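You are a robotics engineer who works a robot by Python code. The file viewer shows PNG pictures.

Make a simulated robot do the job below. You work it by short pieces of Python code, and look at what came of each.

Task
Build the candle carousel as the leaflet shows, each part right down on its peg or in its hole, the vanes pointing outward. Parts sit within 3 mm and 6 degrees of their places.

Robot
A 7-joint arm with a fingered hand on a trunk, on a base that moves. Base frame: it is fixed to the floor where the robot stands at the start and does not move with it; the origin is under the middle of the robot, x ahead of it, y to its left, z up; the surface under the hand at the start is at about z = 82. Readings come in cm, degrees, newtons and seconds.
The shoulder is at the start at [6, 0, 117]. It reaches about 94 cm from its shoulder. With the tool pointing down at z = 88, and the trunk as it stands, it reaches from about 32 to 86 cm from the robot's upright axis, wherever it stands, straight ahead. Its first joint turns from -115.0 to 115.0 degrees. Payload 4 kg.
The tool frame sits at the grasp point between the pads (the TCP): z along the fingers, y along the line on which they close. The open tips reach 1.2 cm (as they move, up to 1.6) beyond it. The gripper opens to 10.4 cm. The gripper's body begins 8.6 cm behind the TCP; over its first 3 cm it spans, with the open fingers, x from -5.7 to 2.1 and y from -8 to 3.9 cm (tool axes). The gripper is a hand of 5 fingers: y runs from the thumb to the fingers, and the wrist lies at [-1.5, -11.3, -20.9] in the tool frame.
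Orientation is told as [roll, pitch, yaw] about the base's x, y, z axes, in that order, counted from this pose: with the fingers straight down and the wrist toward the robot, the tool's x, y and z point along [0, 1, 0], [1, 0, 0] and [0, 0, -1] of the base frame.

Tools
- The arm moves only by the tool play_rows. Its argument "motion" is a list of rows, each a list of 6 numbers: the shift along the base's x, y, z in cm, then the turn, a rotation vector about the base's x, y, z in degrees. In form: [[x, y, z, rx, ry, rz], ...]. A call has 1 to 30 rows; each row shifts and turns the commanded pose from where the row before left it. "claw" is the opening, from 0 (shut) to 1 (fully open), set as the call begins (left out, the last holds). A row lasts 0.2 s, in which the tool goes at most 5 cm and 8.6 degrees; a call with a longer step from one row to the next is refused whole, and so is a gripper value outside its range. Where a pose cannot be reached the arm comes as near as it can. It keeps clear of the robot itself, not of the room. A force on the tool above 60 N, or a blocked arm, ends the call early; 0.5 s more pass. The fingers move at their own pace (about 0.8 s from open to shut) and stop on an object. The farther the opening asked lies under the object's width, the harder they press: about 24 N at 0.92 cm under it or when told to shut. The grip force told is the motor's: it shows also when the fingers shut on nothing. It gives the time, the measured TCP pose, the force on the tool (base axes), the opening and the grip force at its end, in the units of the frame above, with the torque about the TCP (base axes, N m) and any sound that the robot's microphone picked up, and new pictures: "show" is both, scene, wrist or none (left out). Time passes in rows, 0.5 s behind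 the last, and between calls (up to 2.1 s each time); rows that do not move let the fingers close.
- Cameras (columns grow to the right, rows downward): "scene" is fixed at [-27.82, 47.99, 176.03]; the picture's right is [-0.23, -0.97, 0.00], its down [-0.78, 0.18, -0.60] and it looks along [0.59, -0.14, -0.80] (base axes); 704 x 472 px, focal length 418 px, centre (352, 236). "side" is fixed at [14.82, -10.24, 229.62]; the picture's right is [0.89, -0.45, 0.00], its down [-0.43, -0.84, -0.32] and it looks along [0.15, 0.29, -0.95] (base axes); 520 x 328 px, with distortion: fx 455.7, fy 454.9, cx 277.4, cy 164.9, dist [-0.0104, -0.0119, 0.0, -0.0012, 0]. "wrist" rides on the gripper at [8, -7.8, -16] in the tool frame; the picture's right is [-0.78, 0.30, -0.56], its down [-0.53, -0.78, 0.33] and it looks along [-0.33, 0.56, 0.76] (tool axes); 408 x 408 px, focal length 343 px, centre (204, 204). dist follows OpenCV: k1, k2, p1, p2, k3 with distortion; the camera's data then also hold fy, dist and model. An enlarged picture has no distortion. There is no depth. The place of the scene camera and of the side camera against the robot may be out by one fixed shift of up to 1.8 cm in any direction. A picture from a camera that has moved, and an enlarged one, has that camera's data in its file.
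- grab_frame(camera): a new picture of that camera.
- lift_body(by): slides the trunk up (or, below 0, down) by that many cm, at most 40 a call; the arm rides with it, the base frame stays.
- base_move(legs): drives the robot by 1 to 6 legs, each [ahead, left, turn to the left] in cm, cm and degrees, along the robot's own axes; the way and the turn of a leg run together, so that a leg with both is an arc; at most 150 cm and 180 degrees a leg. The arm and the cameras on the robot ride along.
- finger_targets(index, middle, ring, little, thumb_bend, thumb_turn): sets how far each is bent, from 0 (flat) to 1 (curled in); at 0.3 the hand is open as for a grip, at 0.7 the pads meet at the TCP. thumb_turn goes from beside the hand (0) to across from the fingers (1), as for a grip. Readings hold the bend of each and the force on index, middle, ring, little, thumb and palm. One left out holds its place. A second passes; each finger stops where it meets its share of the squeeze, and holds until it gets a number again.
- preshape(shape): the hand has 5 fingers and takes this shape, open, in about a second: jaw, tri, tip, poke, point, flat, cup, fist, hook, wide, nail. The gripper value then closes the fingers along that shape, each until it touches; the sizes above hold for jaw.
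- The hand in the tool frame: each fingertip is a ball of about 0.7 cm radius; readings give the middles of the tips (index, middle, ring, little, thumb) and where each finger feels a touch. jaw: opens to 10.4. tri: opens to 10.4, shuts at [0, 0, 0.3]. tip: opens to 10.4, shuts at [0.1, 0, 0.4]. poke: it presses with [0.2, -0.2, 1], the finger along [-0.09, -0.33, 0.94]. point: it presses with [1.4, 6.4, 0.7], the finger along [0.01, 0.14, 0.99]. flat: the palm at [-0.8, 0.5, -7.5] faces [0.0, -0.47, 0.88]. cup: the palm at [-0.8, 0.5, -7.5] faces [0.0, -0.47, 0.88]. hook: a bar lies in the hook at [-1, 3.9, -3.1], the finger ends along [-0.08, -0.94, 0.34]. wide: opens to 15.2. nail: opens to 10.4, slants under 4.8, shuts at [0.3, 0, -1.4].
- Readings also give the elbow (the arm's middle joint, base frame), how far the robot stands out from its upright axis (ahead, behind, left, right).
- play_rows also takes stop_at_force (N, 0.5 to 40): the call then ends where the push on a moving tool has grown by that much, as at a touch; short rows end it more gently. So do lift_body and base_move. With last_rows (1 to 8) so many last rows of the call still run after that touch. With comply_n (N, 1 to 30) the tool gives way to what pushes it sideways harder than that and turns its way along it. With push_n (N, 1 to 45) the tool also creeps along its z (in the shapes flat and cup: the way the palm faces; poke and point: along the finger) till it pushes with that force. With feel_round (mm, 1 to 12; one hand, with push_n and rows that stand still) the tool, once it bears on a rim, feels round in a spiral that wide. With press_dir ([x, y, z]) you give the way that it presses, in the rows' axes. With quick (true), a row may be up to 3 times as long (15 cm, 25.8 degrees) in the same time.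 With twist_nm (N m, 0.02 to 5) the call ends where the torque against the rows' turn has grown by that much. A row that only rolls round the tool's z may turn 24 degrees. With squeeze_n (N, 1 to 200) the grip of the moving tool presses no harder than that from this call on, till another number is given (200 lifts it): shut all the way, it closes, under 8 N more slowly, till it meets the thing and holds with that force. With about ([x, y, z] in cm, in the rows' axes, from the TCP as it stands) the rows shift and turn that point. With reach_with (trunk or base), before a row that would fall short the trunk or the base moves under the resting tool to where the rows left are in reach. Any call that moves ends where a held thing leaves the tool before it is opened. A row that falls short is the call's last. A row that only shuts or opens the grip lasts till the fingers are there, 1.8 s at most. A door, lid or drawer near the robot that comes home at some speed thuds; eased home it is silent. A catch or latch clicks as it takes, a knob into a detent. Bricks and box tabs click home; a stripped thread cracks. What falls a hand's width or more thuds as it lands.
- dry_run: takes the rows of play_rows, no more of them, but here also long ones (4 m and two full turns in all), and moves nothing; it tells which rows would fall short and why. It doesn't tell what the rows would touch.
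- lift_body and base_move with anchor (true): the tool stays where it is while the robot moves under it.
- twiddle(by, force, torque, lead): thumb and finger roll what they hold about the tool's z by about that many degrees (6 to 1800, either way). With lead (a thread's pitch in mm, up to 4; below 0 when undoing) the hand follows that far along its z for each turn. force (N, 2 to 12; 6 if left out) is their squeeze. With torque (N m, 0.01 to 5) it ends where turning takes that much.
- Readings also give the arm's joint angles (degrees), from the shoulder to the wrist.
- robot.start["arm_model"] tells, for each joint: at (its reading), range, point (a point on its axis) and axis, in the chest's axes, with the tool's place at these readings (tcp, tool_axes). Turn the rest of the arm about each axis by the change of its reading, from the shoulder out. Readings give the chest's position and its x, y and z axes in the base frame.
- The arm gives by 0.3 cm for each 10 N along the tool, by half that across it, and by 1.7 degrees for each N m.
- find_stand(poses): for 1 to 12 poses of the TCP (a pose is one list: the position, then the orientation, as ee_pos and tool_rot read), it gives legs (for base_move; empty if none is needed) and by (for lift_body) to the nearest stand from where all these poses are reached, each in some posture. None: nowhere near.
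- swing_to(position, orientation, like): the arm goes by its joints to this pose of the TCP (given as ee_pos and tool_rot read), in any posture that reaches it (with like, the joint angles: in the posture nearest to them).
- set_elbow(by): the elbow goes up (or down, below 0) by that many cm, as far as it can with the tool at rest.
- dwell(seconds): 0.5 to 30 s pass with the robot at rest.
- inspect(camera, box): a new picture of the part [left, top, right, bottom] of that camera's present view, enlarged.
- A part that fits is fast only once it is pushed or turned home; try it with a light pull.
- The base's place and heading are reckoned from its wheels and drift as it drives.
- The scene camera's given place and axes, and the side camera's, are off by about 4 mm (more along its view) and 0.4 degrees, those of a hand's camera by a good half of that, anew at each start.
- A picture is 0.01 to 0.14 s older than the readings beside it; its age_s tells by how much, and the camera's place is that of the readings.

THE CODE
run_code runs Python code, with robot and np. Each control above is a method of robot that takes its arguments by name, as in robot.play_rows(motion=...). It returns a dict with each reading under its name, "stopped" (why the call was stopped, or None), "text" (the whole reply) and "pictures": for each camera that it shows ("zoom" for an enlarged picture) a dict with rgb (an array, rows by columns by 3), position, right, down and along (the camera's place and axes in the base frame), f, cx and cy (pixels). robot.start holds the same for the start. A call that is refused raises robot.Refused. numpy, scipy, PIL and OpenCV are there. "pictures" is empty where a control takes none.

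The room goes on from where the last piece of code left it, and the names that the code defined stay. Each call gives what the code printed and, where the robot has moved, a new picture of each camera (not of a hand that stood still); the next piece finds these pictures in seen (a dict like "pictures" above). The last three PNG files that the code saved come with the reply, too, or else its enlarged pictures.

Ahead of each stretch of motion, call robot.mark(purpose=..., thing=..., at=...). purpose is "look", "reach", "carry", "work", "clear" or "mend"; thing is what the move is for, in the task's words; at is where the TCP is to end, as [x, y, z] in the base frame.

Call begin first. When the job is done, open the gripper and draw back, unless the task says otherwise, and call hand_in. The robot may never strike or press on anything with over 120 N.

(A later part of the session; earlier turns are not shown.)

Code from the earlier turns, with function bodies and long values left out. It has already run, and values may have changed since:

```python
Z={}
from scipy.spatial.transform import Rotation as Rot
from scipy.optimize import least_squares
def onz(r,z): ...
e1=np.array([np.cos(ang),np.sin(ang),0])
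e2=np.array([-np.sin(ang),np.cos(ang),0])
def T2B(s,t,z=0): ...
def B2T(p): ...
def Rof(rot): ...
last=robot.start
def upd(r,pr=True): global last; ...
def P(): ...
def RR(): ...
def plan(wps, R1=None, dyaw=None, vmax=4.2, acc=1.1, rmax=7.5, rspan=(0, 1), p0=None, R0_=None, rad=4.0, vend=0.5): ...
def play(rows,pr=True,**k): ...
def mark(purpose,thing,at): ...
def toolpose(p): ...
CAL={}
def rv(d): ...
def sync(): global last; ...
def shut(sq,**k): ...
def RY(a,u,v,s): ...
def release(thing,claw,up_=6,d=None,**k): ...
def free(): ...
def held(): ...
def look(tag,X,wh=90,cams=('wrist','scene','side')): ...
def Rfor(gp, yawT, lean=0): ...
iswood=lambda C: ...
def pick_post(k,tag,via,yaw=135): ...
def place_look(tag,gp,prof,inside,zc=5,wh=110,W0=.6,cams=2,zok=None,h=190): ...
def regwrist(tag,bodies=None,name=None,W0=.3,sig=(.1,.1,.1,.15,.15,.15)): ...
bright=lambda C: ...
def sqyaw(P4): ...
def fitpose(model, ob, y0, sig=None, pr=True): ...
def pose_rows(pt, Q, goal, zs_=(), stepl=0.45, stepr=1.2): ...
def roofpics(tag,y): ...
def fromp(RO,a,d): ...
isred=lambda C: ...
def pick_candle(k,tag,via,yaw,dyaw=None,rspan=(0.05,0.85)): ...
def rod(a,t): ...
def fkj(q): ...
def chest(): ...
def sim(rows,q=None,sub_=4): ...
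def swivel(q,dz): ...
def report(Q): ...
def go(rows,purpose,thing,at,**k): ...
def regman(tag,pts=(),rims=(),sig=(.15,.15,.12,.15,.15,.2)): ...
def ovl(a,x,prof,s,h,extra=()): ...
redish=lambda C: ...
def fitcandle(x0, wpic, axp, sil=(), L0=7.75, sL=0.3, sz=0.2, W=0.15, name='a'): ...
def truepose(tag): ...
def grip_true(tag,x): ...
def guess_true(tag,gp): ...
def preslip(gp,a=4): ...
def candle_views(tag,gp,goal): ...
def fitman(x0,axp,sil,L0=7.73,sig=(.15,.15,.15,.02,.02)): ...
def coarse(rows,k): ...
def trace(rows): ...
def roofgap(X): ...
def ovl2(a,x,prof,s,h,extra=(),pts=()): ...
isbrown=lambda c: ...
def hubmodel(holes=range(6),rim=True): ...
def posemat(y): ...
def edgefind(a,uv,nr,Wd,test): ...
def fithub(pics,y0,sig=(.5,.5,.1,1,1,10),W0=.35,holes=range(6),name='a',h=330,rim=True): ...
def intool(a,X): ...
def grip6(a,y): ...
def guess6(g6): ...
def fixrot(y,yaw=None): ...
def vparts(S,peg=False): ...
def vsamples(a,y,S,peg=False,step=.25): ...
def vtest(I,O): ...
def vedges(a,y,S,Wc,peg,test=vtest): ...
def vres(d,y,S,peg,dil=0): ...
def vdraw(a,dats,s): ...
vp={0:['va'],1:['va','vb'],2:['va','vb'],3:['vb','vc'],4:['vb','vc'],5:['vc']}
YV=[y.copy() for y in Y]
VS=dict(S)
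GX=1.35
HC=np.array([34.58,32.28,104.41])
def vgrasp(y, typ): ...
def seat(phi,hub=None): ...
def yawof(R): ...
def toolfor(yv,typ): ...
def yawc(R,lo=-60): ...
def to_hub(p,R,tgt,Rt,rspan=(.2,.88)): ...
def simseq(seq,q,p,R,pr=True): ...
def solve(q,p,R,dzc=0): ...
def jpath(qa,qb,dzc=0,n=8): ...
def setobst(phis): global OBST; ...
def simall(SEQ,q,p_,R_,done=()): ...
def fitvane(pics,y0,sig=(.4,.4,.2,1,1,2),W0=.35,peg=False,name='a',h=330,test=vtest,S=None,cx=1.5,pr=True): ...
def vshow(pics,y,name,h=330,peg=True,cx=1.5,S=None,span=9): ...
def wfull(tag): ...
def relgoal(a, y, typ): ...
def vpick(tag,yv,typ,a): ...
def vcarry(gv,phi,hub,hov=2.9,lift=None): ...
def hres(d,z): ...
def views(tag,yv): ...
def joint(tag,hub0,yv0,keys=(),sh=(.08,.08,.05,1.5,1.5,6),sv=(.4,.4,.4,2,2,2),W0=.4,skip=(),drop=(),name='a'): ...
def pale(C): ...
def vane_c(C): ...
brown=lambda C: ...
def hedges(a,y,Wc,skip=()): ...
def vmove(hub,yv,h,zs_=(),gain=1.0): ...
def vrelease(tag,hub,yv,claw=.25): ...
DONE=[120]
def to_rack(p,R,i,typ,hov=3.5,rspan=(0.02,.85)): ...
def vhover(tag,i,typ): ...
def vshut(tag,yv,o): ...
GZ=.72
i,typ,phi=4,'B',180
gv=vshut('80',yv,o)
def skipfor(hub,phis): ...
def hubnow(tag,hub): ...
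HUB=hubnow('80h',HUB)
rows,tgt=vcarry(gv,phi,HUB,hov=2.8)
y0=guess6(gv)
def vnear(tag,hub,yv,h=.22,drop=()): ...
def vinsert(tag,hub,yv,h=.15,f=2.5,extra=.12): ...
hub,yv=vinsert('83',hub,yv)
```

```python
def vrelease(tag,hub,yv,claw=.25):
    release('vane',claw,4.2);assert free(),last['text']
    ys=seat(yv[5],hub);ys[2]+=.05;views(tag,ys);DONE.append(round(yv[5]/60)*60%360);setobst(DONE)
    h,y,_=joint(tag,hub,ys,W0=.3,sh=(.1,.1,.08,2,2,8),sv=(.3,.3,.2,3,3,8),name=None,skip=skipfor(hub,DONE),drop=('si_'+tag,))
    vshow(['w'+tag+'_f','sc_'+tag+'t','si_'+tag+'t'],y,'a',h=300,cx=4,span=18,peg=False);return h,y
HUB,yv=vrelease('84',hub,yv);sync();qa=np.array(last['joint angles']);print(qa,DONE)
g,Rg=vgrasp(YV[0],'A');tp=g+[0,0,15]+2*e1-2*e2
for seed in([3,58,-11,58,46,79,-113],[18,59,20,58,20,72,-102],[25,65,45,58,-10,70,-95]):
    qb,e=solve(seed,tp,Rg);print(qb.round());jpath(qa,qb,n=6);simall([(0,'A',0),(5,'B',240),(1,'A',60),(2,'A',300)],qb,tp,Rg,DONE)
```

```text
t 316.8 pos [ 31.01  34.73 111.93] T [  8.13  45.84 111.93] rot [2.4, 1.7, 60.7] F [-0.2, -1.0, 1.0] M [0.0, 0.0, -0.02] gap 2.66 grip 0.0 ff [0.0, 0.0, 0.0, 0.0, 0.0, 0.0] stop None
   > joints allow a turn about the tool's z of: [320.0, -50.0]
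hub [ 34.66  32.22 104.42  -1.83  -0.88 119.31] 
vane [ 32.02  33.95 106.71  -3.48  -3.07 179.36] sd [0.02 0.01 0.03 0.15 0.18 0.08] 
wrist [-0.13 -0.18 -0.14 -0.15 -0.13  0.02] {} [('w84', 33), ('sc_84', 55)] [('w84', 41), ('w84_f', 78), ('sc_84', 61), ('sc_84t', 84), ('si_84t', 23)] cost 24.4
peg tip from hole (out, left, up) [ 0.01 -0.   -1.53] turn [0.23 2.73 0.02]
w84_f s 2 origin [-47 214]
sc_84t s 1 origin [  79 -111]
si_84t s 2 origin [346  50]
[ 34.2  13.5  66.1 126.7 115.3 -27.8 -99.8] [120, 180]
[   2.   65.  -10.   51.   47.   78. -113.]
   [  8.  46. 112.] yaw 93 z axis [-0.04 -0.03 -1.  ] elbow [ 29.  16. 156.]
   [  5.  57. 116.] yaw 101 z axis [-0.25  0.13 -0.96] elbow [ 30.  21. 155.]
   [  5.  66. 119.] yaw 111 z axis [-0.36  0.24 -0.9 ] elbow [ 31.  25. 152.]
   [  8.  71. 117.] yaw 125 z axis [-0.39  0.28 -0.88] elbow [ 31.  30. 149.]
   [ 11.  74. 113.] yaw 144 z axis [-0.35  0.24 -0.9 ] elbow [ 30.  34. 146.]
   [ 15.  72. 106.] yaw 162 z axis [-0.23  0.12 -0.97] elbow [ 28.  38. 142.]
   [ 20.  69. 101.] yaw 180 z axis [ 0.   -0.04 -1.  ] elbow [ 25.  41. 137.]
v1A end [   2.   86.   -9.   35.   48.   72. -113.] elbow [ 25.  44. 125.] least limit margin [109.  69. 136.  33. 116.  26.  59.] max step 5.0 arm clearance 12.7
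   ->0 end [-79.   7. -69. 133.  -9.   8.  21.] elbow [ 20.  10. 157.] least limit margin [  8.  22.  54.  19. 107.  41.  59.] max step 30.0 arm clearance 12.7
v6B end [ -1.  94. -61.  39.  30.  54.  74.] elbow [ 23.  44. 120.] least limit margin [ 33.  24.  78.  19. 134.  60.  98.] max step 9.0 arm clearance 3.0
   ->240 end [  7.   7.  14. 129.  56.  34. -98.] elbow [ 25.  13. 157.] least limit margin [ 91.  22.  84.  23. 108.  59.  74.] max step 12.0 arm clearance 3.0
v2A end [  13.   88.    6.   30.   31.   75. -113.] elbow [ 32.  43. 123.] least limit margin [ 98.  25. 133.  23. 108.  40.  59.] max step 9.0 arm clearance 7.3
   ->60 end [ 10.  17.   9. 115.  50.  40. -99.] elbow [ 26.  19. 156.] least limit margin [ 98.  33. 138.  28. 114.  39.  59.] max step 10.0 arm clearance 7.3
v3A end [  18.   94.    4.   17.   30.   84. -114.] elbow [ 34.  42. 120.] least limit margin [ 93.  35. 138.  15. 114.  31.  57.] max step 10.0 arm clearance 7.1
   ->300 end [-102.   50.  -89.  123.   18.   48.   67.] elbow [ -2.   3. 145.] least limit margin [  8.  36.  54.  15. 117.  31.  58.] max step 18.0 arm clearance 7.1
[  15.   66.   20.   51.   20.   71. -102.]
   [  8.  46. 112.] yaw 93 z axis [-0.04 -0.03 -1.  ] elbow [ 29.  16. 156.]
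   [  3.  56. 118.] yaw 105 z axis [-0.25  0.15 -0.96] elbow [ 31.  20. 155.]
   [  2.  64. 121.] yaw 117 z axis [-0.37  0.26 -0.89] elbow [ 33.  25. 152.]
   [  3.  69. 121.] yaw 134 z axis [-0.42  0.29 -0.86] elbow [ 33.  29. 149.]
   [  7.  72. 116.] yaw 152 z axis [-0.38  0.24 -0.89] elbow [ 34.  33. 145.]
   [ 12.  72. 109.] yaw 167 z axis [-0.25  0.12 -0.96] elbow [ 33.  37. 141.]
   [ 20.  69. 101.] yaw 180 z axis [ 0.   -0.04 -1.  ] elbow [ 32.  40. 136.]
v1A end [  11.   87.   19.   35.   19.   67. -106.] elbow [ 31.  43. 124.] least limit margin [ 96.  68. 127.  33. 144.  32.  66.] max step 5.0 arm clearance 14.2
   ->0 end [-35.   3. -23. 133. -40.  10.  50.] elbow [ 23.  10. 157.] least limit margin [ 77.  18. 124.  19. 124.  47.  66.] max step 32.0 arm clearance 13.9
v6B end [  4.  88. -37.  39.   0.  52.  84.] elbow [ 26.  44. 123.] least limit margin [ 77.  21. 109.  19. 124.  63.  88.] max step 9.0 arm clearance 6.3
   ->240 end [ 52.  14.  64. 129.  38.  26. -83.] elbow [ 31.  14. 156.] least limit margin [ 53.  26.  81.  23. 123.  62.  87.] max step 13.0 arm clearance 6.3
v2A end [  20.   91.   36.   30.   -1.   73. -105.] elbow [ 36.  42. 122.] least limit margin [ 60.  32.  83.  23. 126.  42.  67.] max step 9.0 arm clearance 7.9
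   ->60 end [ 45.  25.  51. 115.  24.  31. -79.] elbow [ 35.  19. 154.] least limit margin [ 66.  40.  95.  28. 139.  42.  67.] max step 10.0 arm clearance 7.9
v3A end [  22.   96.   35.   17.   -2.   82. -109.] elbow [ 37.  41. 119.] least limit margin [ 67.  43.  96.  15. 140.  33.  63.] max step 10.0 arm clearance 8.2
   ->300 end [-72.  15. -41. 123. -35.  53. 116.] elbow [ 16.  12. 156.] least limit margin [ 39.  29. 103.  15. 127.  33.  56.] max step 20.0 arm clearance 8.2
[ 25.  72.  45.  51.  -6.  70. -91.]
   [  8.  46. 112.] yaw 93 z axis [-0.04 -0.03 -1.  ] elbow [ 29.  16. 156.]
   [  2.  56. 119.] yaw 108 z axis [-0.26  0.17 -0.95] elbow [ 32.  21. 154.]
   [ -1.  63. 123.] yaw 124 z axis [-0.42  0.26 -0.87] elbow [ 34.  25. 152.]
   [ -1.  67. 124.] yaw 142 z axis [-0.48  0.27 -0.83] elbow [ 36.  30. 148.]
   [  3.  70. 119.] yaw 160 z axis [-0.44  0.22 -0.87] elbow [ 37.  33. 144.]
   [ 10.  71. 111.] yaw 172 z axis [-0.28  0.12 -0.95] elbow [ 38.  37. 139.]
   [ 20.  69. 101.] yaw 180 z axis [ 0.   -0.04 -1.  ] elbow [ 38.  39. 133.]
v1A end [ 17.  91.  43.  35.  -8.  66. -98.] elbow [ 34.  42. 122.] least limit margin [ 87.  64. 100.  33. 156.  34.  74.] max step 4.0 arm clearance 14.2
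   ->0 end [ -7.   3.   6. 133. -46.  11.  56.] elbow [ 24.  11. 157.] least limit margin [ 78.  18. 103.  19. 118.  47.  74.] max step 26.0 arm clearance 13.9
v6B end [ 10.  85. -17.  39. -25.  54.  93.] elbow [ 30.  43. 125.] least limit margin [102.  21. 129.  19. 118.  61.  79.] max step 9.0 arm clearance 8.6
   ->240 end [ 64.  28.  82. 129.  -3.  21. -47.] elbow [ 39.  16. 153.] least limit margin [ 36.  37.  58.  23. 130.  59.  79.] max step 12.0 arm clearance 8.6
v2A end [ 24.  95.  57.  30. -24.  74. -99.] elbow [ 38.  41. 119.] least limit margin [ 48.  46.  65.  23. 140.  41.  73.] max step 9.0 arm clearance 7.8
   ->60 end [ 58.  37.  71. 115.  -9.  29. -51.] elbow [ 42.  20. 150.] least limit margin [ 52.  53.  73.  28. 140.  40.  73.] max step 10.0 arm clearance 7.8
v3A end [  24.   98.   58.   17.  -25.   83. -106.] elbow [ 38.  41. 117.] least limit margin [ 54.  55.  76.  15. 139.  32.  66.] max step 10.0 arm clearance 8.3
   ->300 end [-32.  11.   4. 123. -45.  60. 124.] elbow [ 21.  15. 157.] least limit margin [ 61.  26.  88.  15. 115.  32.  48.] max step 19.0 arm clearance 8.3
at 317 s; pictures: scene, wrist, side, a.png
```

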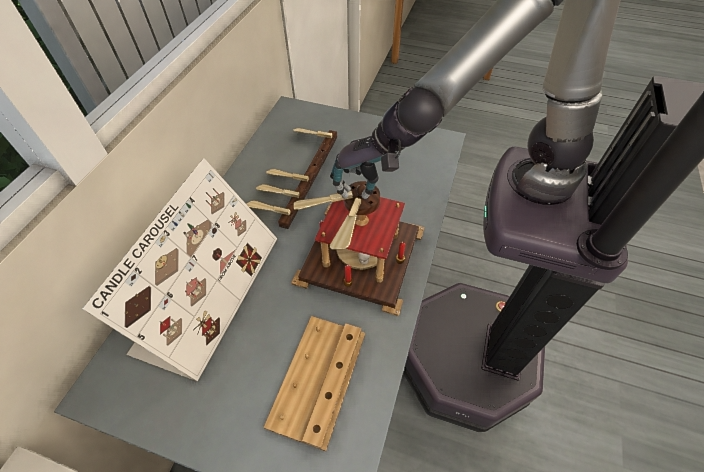

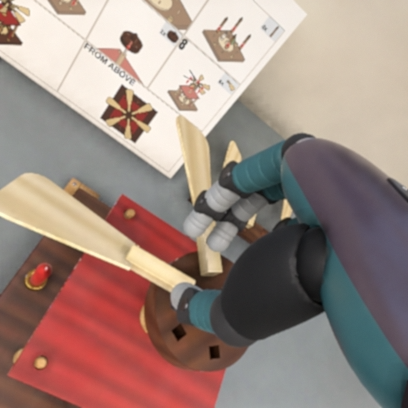

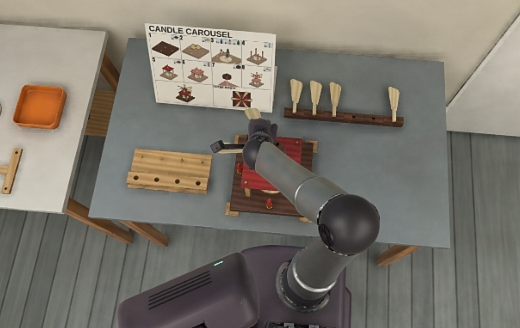

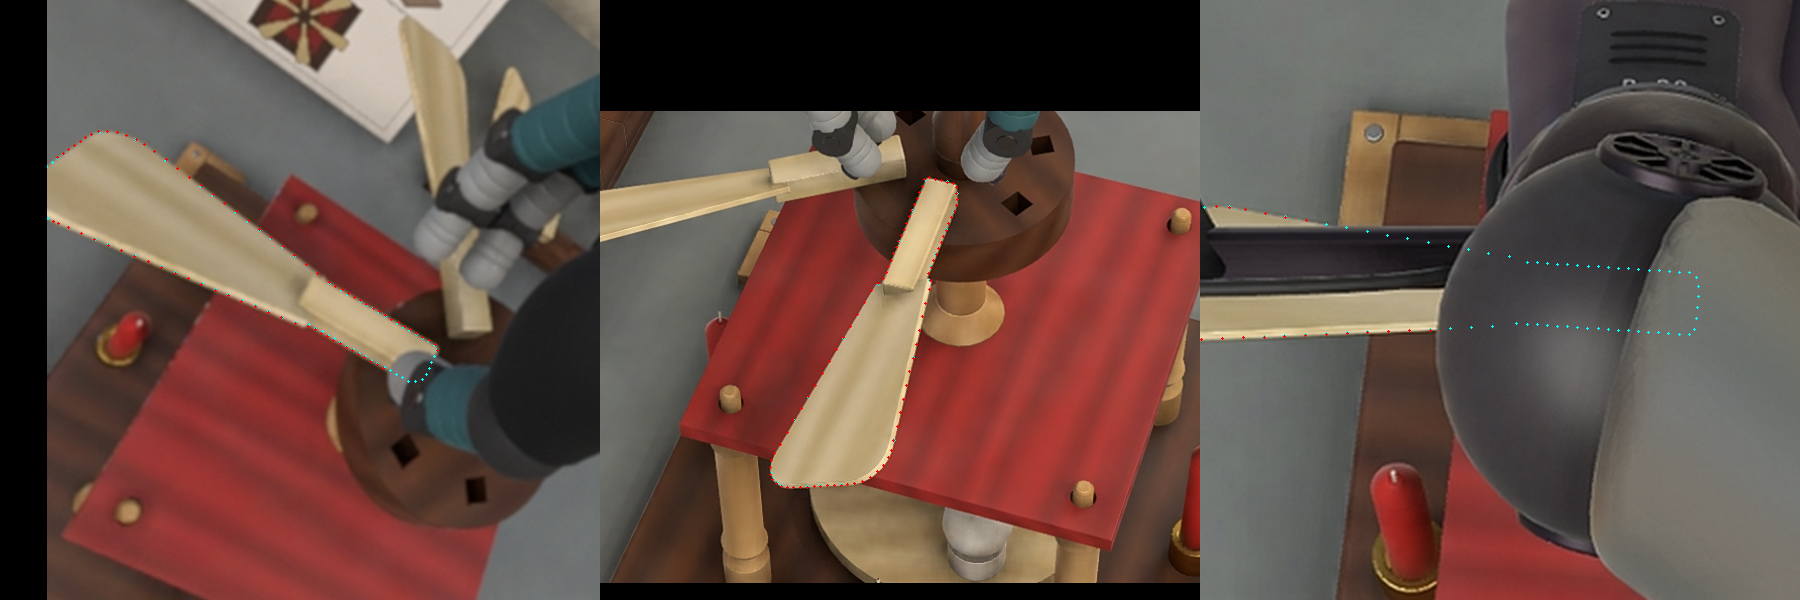

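```python
i,typ,phi=0,'A',0
qb,e=solve([18,59,20,58,20,72,-102],tp,Rg);rpy=Rot.from_matrix(Rg@Rof([0,0,0]).T).as_euler('xyz',degrees=True)
mark('reach','vane',g);upd(robot.swing_to(position=[float(v) for v in tp],orientation=[float(v) for v in rpy],like=[float(v) for v in qb]),True);print(tp,sync(),last['joint angles'])
assert np.linalg.norm(P()-tp)<1.5
rows=plan([g+[0,0,8],g+[0,0,3.5]],Rg,rad=4,vmax=3.5,acc=.9,vend=.3,rspan=(0,.7));go(rows,'reach','vane',g)
yv=vhover('85',i,typ)
```

```text
t 320.3 pos [ 53.51  48.3  100.78] T [ 20.15  69.21 100.78] rot [2.8, 0.2, 148.2] F [-0.6, 0.8, -0.6] M [0.01, 0.0, -0.01] gap 2.66 grip 0.1 ff [0.1, 0.1, 0.1, 0.0, 0.0, 0.0] stop None
[ 53.38  48.3  100.83] [ 53.59  48.38 100.78] [15.0, 65.2, 18.5, 52.4, 20.8, 71.1, -102.9]
end [  11.   81.   18.   42.   20.   67. -105.] elbow [ 31.  43. 128.] least limit margin [ 97.  74. 128.  40. 143.  44.  67.] max step 4.0 arm clearance 15.8
t 322.3 pos [52.56 50.96 89.35] T [17.94 70.98 89.35] rot [2.4, 0.2, 148.2] F [0.2, 0.2, 0.7] M [0.01, 0.04, -0.02] gap 2.66 grip 0.1 ff [0.0, 0.0, 0.0, 0.0, 0.0, 0.1] stop None
   > joints allow a turn about the tool's z of: [200.0, -20.0]
now [52.52 50.98 89.51] [  2.51  -0.03 148.31] [11.5, 80.5, 18.7, 41.8, 19.7, 66.4, -105.2]
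vane [51.99 49.85 85.05 -2.64  1.27 90.02] T [18.04 69.74 85.05] sd [0.01 0.03 0.07 0.21 0.31 0.11] [('w85', 41), ('w85_f', 58)] cost 12.6
w85 s 2 origin [88 78]
w85_f s 5 origin [ 476 1050]
seen off by [-0.   -0.01  0.25]
at 322 s; pictures: scene, wrist, side, b.png
```

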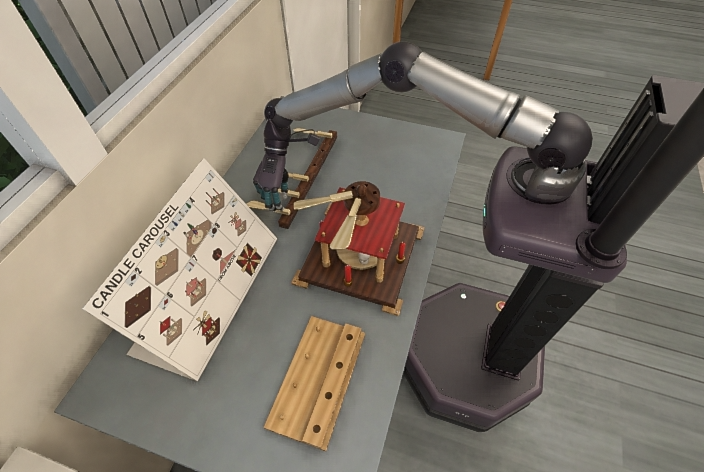

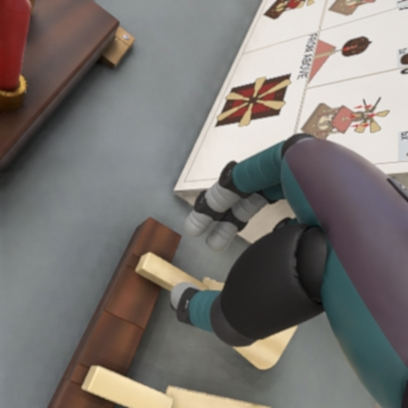

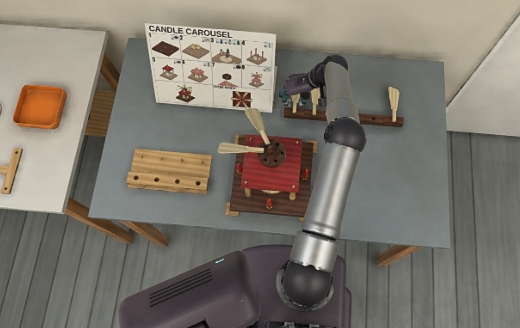

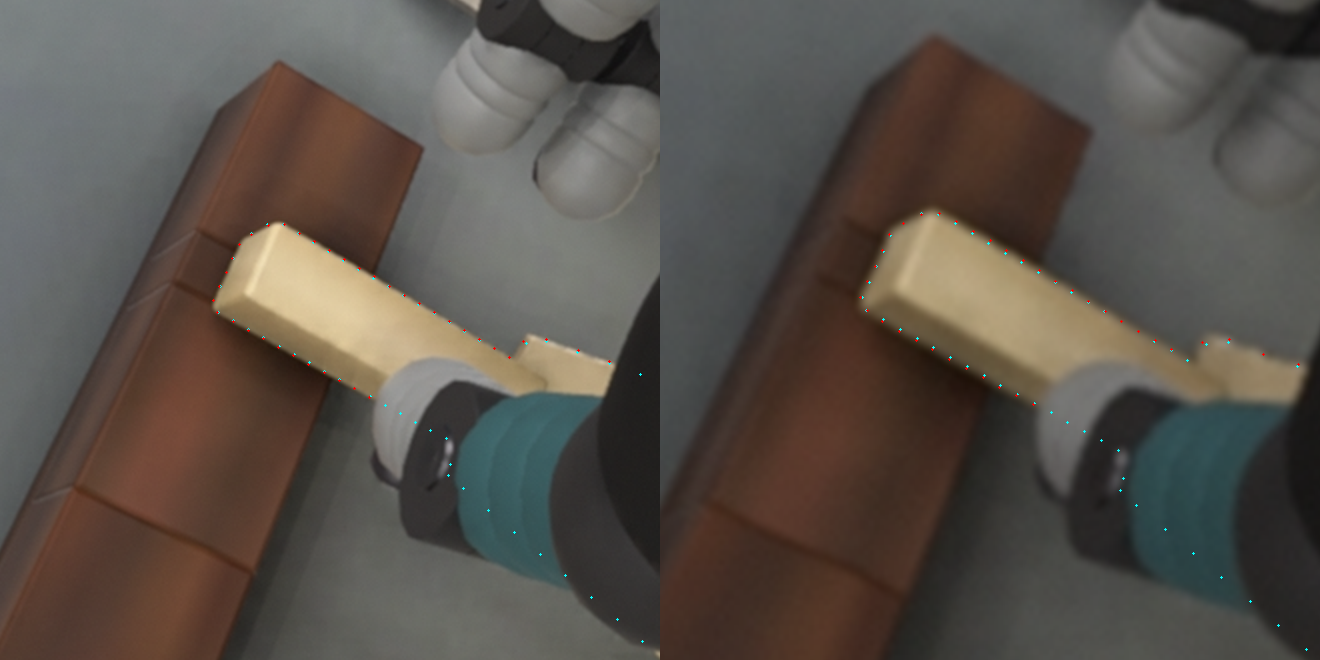

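```python
print(toolpose(Z['w85'])[0],sync(),relgoal('w85',yv,typ)[0]-P())
def vpick(tag,yv,typ,a,dz=0):
    sync();g,_=relgoal(a,yv,typ);g=g+[0,0,dz];R=RR();cx=2.5 if typ=='B' else 1
    play(plan([g+[0,0,1.8],g],R,vmax=1.3,acc=0.5,vend=0.2,rad=1.0),pr=False);print(g,sync(),last['finger forces'],last['wrist_force']);assert free(),last['text']
    pics=look(tag,yv[:3]+posemat(yv)@[cx,0,0],wh=90,cams=('wrist',));wf=wfull(tag)
    y=fitvane([pics[0],wf],yv,sig=(.3,.3,.2,.3,.3,.5),W0=.3,cx=cx);o=intool(pics[0],y[:3]+posemat(y)@[GX,0,GZ]);print('grip point in tool',o);return y,o
yv,o=vpick('86',yv,typ,'w85',dz=-.07);print(np.array(last['fingertips'])[[0,1,4]])
```

```text
[52.53 50.98 89.51] [52.52 50.98 89.51] [ 0.2   0.08 -3.44]
[52.72 51.05 86.  ] [52.72 51.12 85.95] [0.0, 0.0, 0.1, 0.0, 0.0, 0.0] [0.6, 0.4, 0.3]
vane [52.02 49.84 84.99 -2.67  1.39 90.03] T [18.07 69.74 84.99] sd [0.01 0.03 0.05 0.18 0.26 0.11] [('w86', 40), ('w86_f', 59)] cost 8.0
w86 s 2 origin [76 83]
w86_f s 4 origin [404 718]
grip point in tool [ 0.05 -0.07  0.32]
[[ 0.95  2.07  0.44]
 [-0.8   1.95  0.43]
 [-0.04 -2.12  0.28]]
at 324 s; pictures: scene, wrist, side, a.png
```

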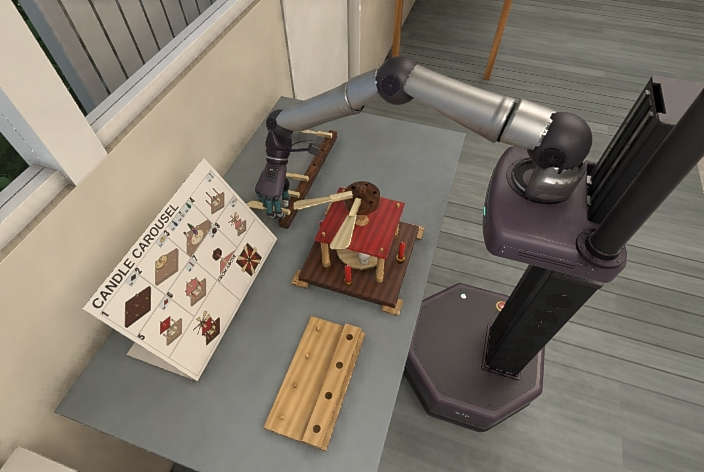

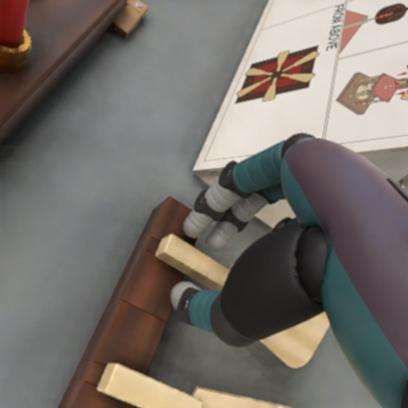

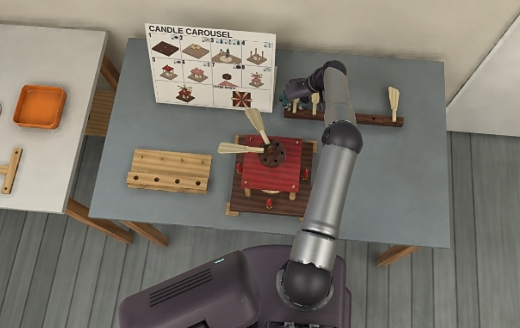

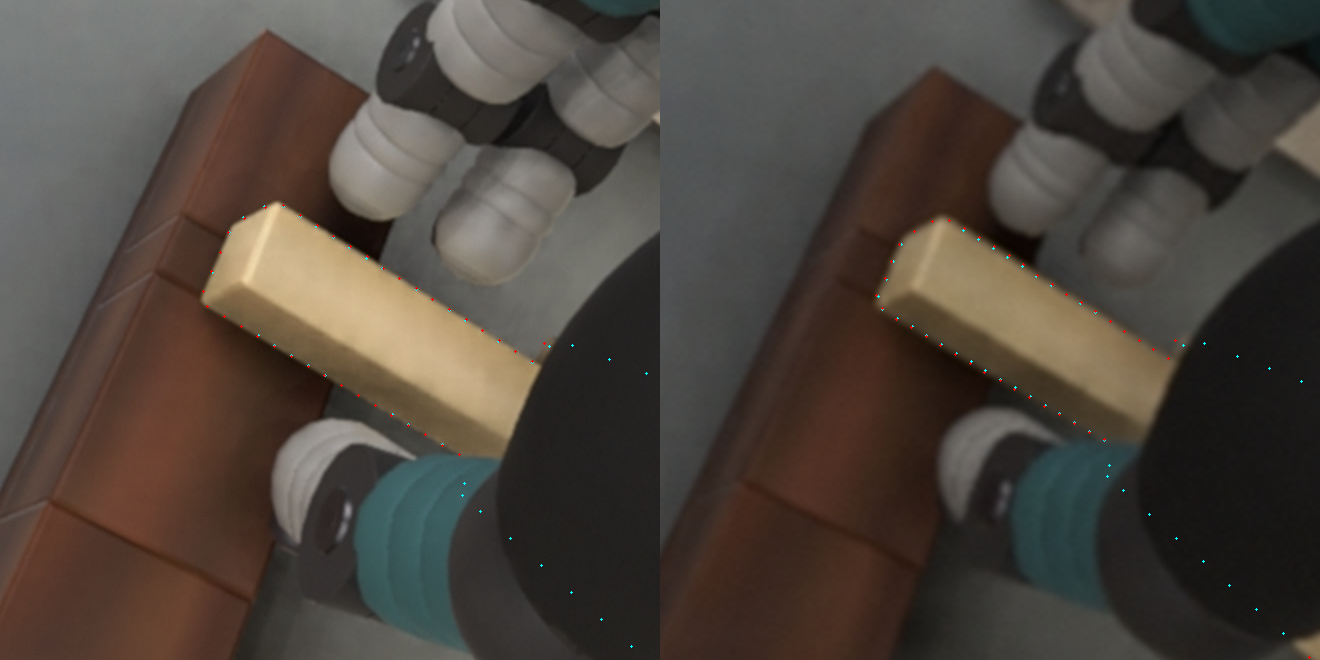

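```python
A=onz(RY('w86',76+267,83+31,2),84.67);B_=onz(RY('w86',76+53,83+500,2),84.67);C_=onz(RY('w86',76+250,83+598,2),84.67);print(B2T(A),B2T(B_),B2T(C_),np.linalg.norm(A-B_),np.linalg.norm(C_-B_))
A2=onz(RY('si_va',402,793,3),84.67);B2=onz(RY('si_va',760,822,3),84.67);print(B2T(A2),B2T(B2),np.linalg.norm(A2-B2))
for S_ in(dict(VS,H=1.2,zb=.6),dict(VS,H=1.15,W=1.2,zb=.58)):
    y=fitvane(['w86','w86_f'],yv,sig=(.3,.3,.2,.3,.3,.5),W0=.2,S=S_,name=None);print(intool('w86',y[:3]+posemat(y)@[GX,0,S_['H']]))
print(intool('w86',yv[:3]+posemat(yv)@[GX,0,VS['H']]))
```

```text
[14.49 68.37 84.67] [21.48 68.39 84.67] [21.48 71.09 84.67] 6.986428376420494 2.70217191301904
[14.6  68.31 84.67] [21.59 68.31 84.67] 6.9880017286479825
vane [51.97 49.97 84.71 -1.94  1.33 89.64] T [17.95 69.82 84.71] sd [0.02 0.03 0.06 0.19 0.26 0.12] [('w86', 40), ('w86_f', 60)] cost 17.7
[-0.03  0.03  0.1 ]
vane [51.96 49.99 84.69 -1.85  1.27 89.56] T [17.93 69.84 84.69] sd [0.02 0.03 0.06 0.21 0.26 0.13] [('w86', 41), ('w86_f', 61)] cost 24.1
[-0.04  0.05  0.16]
[ 0.05 -0.07 -0.05]
at 324 s; pictures: none, as the robot has not moved
```

```python
_vp0=vparts
def vparts(S,peg=False):
    out=_vp0(S,peg);c=abs(S.get('ch',0))+1e-3;pts=[]
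    for x,sx in((-S['a'],1),(S['L'],-1)):
        for y,sy in((-S['W']/2,1),(S['W']/2,-1)):
            for z,sz in((0,1),(S['H'],-1)):
                pts+=[[x,y+sy*c,z+sz*c],[x+sx*c,y,z+sz*c],[x+sx*c,y+sy*c,z]]
    out[0]=np.array(pts);return out
VS_old=dict(VS);S=dict(VS,ch=.05,H=1.17,W=1.18,zb=.585)
keys=['L','W','H','ch','x0','x1','w0','w1','rc','th','be','zb'];WP={'w71':3,'w72':3,'w78':4,'w79':4,'w85':0,'w86':0};wk=list(WP)
Y0=np.array(YV);Y=Y0.copy();Y[:,2]-=.03;Wn=np.zeros((6,6))
for j,k in enumerate(wk):
    CAL['pn'][k]=np.zeros(6);y=fitvane([k,k+'_f'],Y[WP[k]],sig=(.3,.3,.1,.2,.2,.3),S=S,name=None,pr=False);Wn[j,:3]=Y[WP[k],:3]-y[:3]
k0=np.array([S[k] for k in keys]);nk=len(keys);dl=np.zeros(3)
for Wc in(.15,.09):
    for j,k in enumerate(wk): CAL['pn'][k]=Wn[j]
    D=[(i,vedges(c+t,Y[i],S,Wc,False)) for i in(0,3,4) for t in vp[i] for c in('sc_','si_')]+[(WP[k],vedges(k+f,Y[WP[k]],S,Wc,False)) for k in wk for f in('','_f')];D=[d for d in D if len(d[1][2])>3]
    def res(z):
        S2=dict(S,**dict(zip(keys,z[18:18+nk])));Yz=dict(zip((0,3,4),z[:18].reshape(3,6)));Wz=z[21+nk:].reshape(6,6)
        for j,k in enumerate(wk): CAL['pn'][k]=Wz[j]
        A=onz(RY('w86',343,114,2),84.67);B_=onz(RY('w86',129,583,2),84.67)
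        return np.concatenate([vres(d,Yz[i],S2,False,z[18+nk+(0 if d[0][0]!='w' else 1+(d[0][-1]=='f'))]) for i,d in D]+[((z[:18].reshape(3,6)-Y0[[0,3,4]])/[.2,.2,.15,1,1,1]).ravel(),(z[18:18+nk]-k0)/([.2]*10+[5,.1]),z[18+nk:21+nk]/.02,(Wz/[.15,.15,.12,.2,.2,.2]).ravel(),[(np.linalg.norm(A-B_)-7)/.025]])
    sol=least_squares(res,np.concatenate([Y[[0,3,4]].ravel(),[S[k] for k in keys],dl,Wn.ravel()]),max_nfev=12,x_scale=[1,1,1,10,10,10]*3+[1]*10+[10,1]+[1]*3+[1,1,1,3,3,3]*6);z=sol.x
    Y[[0,3,4]]=z[:18].reshape(3,6);S.update(zip(keys,z[18:18+nk]));dl=z[18+nk:21+nk];Wn=z[21+nk:].reshape(6,6)
res(z);print({k:round(float(v),3) for k,v in S.items()},dl,sol.cost);print(Wn)
for y in Y[[0,3,4]]: print(B2T(y[:3]),'pitch/roll',np.array([y[3:5]@e1[:2],y[3:5]@e2[:2]]),y[5])
pp,Rt=truepose('86');print('top edge in tool',Rt.T@(Y[0,:3]+posemat(Y[0])@[GX,0,S['H']]-pp))
pp,Rt=truepose('79');print('top edge in tool 79',Rt.T@(Y[4,:3]+posemat(Y[4])@[GX,0,S['H']]-pp))
```

```text
{'a': 0.8, 'L': 4.182, 'W': 1.198, 'H': 1.194, 'x0': 3.644, 'x1': 12.496, 'w0': 1.198, 'w1': 2.558, 'rc': 1.216, 'th': 0.227, 'be': 29.937, 'zb': 0.591, 'pw': 0.385, 'pl': 1.72, 'pc': 0.01, 'ch': 0.049} [-0.01  0.    0.01] 44.13762552564795
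[[-0.01 -0.11  0.08 -0.14 -0.03  0.01]
 [-0.07 -0.11  0.02 -0.08 -0.06 -0.03]
 [-0.01 -0.1  -0.01 -0.1  -0.07  0.  ]
 [-0.02 -0.04  0.08 -0.06  0.01 -0.02]
 [ 0.01 -0.05 -0.09 -0.03 -0.04  0.05]
 [ 0.05 -0.04  0.02 -0.1   0.05  0.13]]
[18.03 69.72 84.76] pitch/roll [-2.58  0.08] 89.96233190050324
[39.06 69.72 84.76] pitch/roll [-2.55  0.03] 90.01841454728806
[46.06 69.72 84.77] pitch/roll [-2.56  0.03] 89.9847169809035
top edge in tool [0.01 0.01 0.06]
top edge in tool 79 [-0.06  0.08  0.13]
at 324 s; pictures: none, as the robot has not moved
```

```python
VS=dict(S,pl=1.69);GZ=.82
for k in range(6): YV[k]=np.array([*T2B(18.04+7.005*k,69.72,84.765),*(-2.56*e1[:2]),90.])
_vres0=vres
def vres(d,y,S,peg,dil=0): return _vres0(d,y,S,peg,0.)
CAL['pn']['w86']=np.zeros(6);yv=fitvane(['w86','w86_f'],YV[0],sig=(.3,.3,.2,.3,.3,.5),W0=.2,name=None);o=intool('w86',yv[:3]+posemat(yv)@[GX,0,GZ]);print(o)
def vshut(tag,yv,o):
    assert abs(o[0])<.3 and abs(o[1])<.2 and .2<o[2]<.6
    if o[2]>.42: play([[0,0,float(-(o[2]-.36)),0,0,0]],pr=False)
    shut(10);sync();assert held()
    pics=look(tag,yv[:3]+posemat(yv)@[1.5,0,0],wh=90,cams=('wrist',));wf=wfull(tag)
    y=fitvane([pics[0],wf],yv,sig=(.1,.1,.1,1,1,1),W0=.2,cx=1.5,name='c');print('grip point',intool('w'+tag,y[:3]+posemat(y)@[GX,0,GZ]));return grip6('w'+tag,y)
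gv=vshut('87',yv,o);HUB=hubnow('87h',HUB)
def checkvanes(tag,hub,phis=None,name='b'):
    out={};ims=[]
    for ph in (DONE if phis is None else phis):
        ys=seat(ph,hub);ys[2]+=.08;M=posemat(ys)@rv([0,2.6,0]);n=M[:,2];ys[3:5]=np.degrees([-n[1],n[0]]);t=tag+'_%d'%ph;pics=look(t,ys[:3]+M@[5,0,.5],cams=('scene','side'))
        y=fitvane(pics,ys,sig=(.3,.3,.3,3,3,4),W0=.3,name=None,pr=False);y0=seat(ph,hub);out[ph]=y
        print(ph,'from seat (out,left,up)',posemat(y0).T@(y[:3]-y0[:3]),'turn',np.degrees(Rot.from_matrix(posemat(y0).T@posemat(y)).as_rotvec()),[len(vedges(a,y,VS,.08,False)[2]) for a in pics])
    return out
checkvanes('87v',HUB)
```

```text
vane [51.97 49.9  84.79 -2.11  1.36 89.8 ] T [18.   69.77 84.79] sd [0.01 0.03 0.05 0.18 0.25 0.11] [('w86', 39), ('w86_f', 58)] cost 6.5
[ 0.02 -0.01  0.4 ]
t 325.2 pos [52.7  51.06 85.87] T [18.01 71.13 85.87] rot [2.4, 0.1, 148.2] F [-1.1, -0.5, 1.2] M [0.04, 0.02, 0.0] gap 0.67 grip 9.6 ff [7.5, 3.5, 0.0, 0.1, 8.6, 0.0] stop None
   > mean force: [-0.66, 0.26, -0.03]
   > touch: [[0.86, 0.66, 0.66], [-0.87, 0.54, 0.42], -, -, [0.01, -0.71, 0.23]]
   > joints allow a turn about the tool's z of: [110.0, -20.0]
[[ 0.93  0.91  0.49]
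 [-0.86  1.06  0.41]
 [ 0.02 -1.22  0.34]]
vane [52.05 49.84 84.68  0.17  0.61 89.89] T [18.1  69.75 84.68] sd [0.02 0.03 0.06 0.27 0.45 0.12] [('w87', 31), ('w87_f', 49)] cost 16.9
w87 s 2 origin [74 85]
w87_f s 4 origin [431 740]
grip point [ 0.01 -0.09  0.36]
hub now [ 34.63  32.22 104.45  -1.69  -0.89 119.34] [('sc_87h', 72), ('si_87h', 71)] cost 4.5
120 from seat (out,left,up) [0.04 0.   0.1 ] turn [0.09 2.6  0.01] [94, 90]
180 from seat (out,left,up) [ 0.05 -0.02  0.07] turn [ 0.6   2.59 -0.06] [87, 90]
at 325 s; pictures: scene, wrist, side, c.png
```

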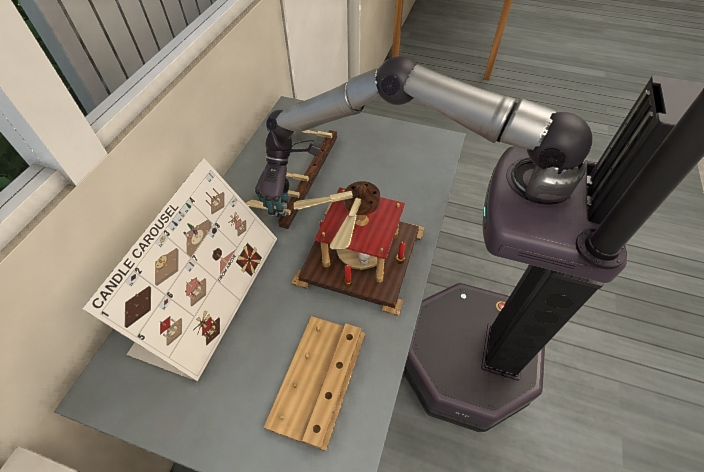

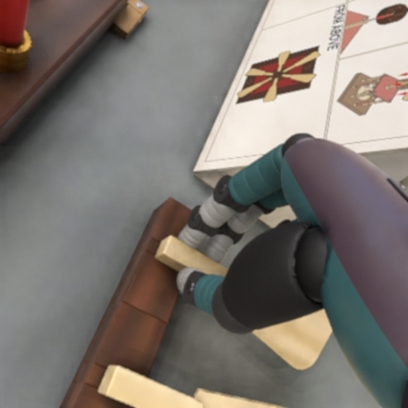

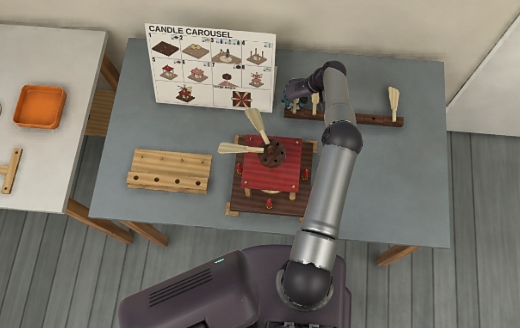

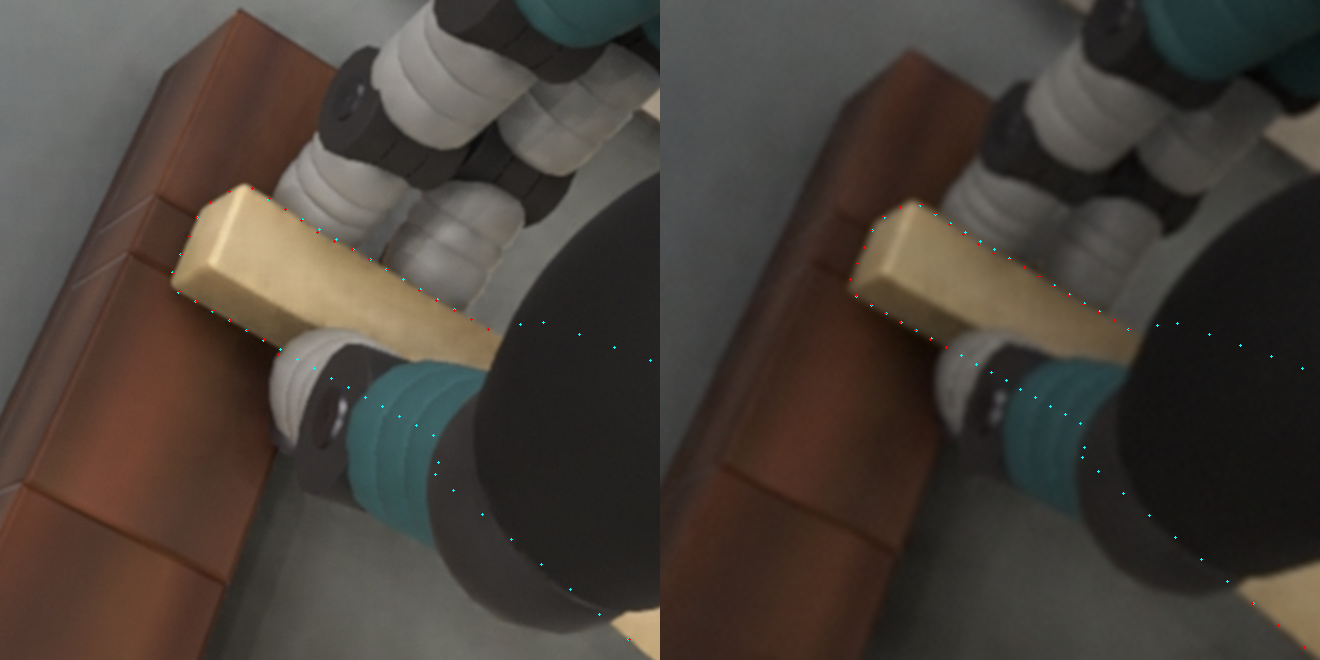

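```python
def half(hub): h=hub.copy();h[3:5]*=.5;return h
def vmove(hub,yv,h,zs_=(),gain=1.0):
    ys=seat(yv[5],hub);Ms=posemat(half(ys));Mv=posemat(yv);tip=yv[:3]-VS['pl']*Mv[:,2];Q=Rot.from_matrix(Ms@Mv.T);Q=Rot.from_rotvec(Q.as_rotvec()*gain);sync()
    goal=ys[:3]+h*Ms[:,2];rows,end=pose_rows(tip,Q,goal,());rows+=[[*map(float,-z*Ms[:,2]),0.,0.,0.] for z in zs_]
    y1=half(ys);y1[:3]=goal+(VS['pl']-sum(zs_))*Ms[:,2];return rows,end-sum(zs_)*Ms[:,2],y1
rows,tgt=vcarry(gv,phi,half(HUB),hov=2.9);go(rows,'carry','vane',tgt-[0,0,2.9]);print(tgt)
y0=guess6(gv);views('88',y0);hub,yv,_=joint('88',HUB,y0,W0=.45,skip=skipfor(HUB,DONE),sv=(.4,.4,.4,3,3,3),drop=('si_88',))
vshow(['sc_88t','si_88t','w88_f'],yv,'b',h=300,cx=5,span=16)
```

```text
rows 22 vane to obstacles 5.1
end [-26.   3. -14. 133. -34.  10.  45.] elbow [ 24.  11. 157.] least limit margin [ 86.  17. 128.  19. 130.  47.  66.] max step 25.0 arm clearance 13.8
t 330.2 pos [ 38.26  30.1  110.82] T [ 16.74  45.71 110.82] rot [1.3, 1.2, 57.7] F [-0.4, 0.1, 0.1] M [0.01, 0.01, -0.01] gap 0.8 grip 9.5 ff [5.7, 4.0, 0.0, 0.1, 9.9, 0.0] stop None
   > touch: [[0.92, 0.45, 0.42], [-0.88, 0.52, 0.24], -, -, [0.02, -0.74, 0.36]]
   > joints allow a turn about the tool's z of: [0.0, 0.0]
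now [ 38.36  30.18 110.7 ] [ 1.29  1.06 57.81] [-25.1, 3.2, -13.5, 132.6, -32.8, 10.6, 43.6]
[ 38.32  30.05 110.79]
hub [ 34.68  32.22 104.4   -1.74  -0.83 119.34] 
vane [ 37.01  30.41 109.62  -1.41  -0.46   2.42] sd [0.01 0.01 0.02 0.2  0.18 0.07] 
wrist [-0.   -0.27  0.04  0.08  0.07 -0.03] {} [('w88', 57), ('sc_88', 71)] [('w88', 29), ('w88_f', 50), ('sc_88', 41), ('sc_88t', 42), ('si_88t', 39)] cost 38.6
peg tip from hole (out, left, up) [ 0.07 -0.37  1.24] turn [0.1  0.49 3.09]
sc_88t s 1 origin [ 46 -19]
si_88t s 2 origin [140  37]
w88_f s 2 origin [172 283]
at 330 s; pictures: scene, wrist, side, a.png, b.png
```

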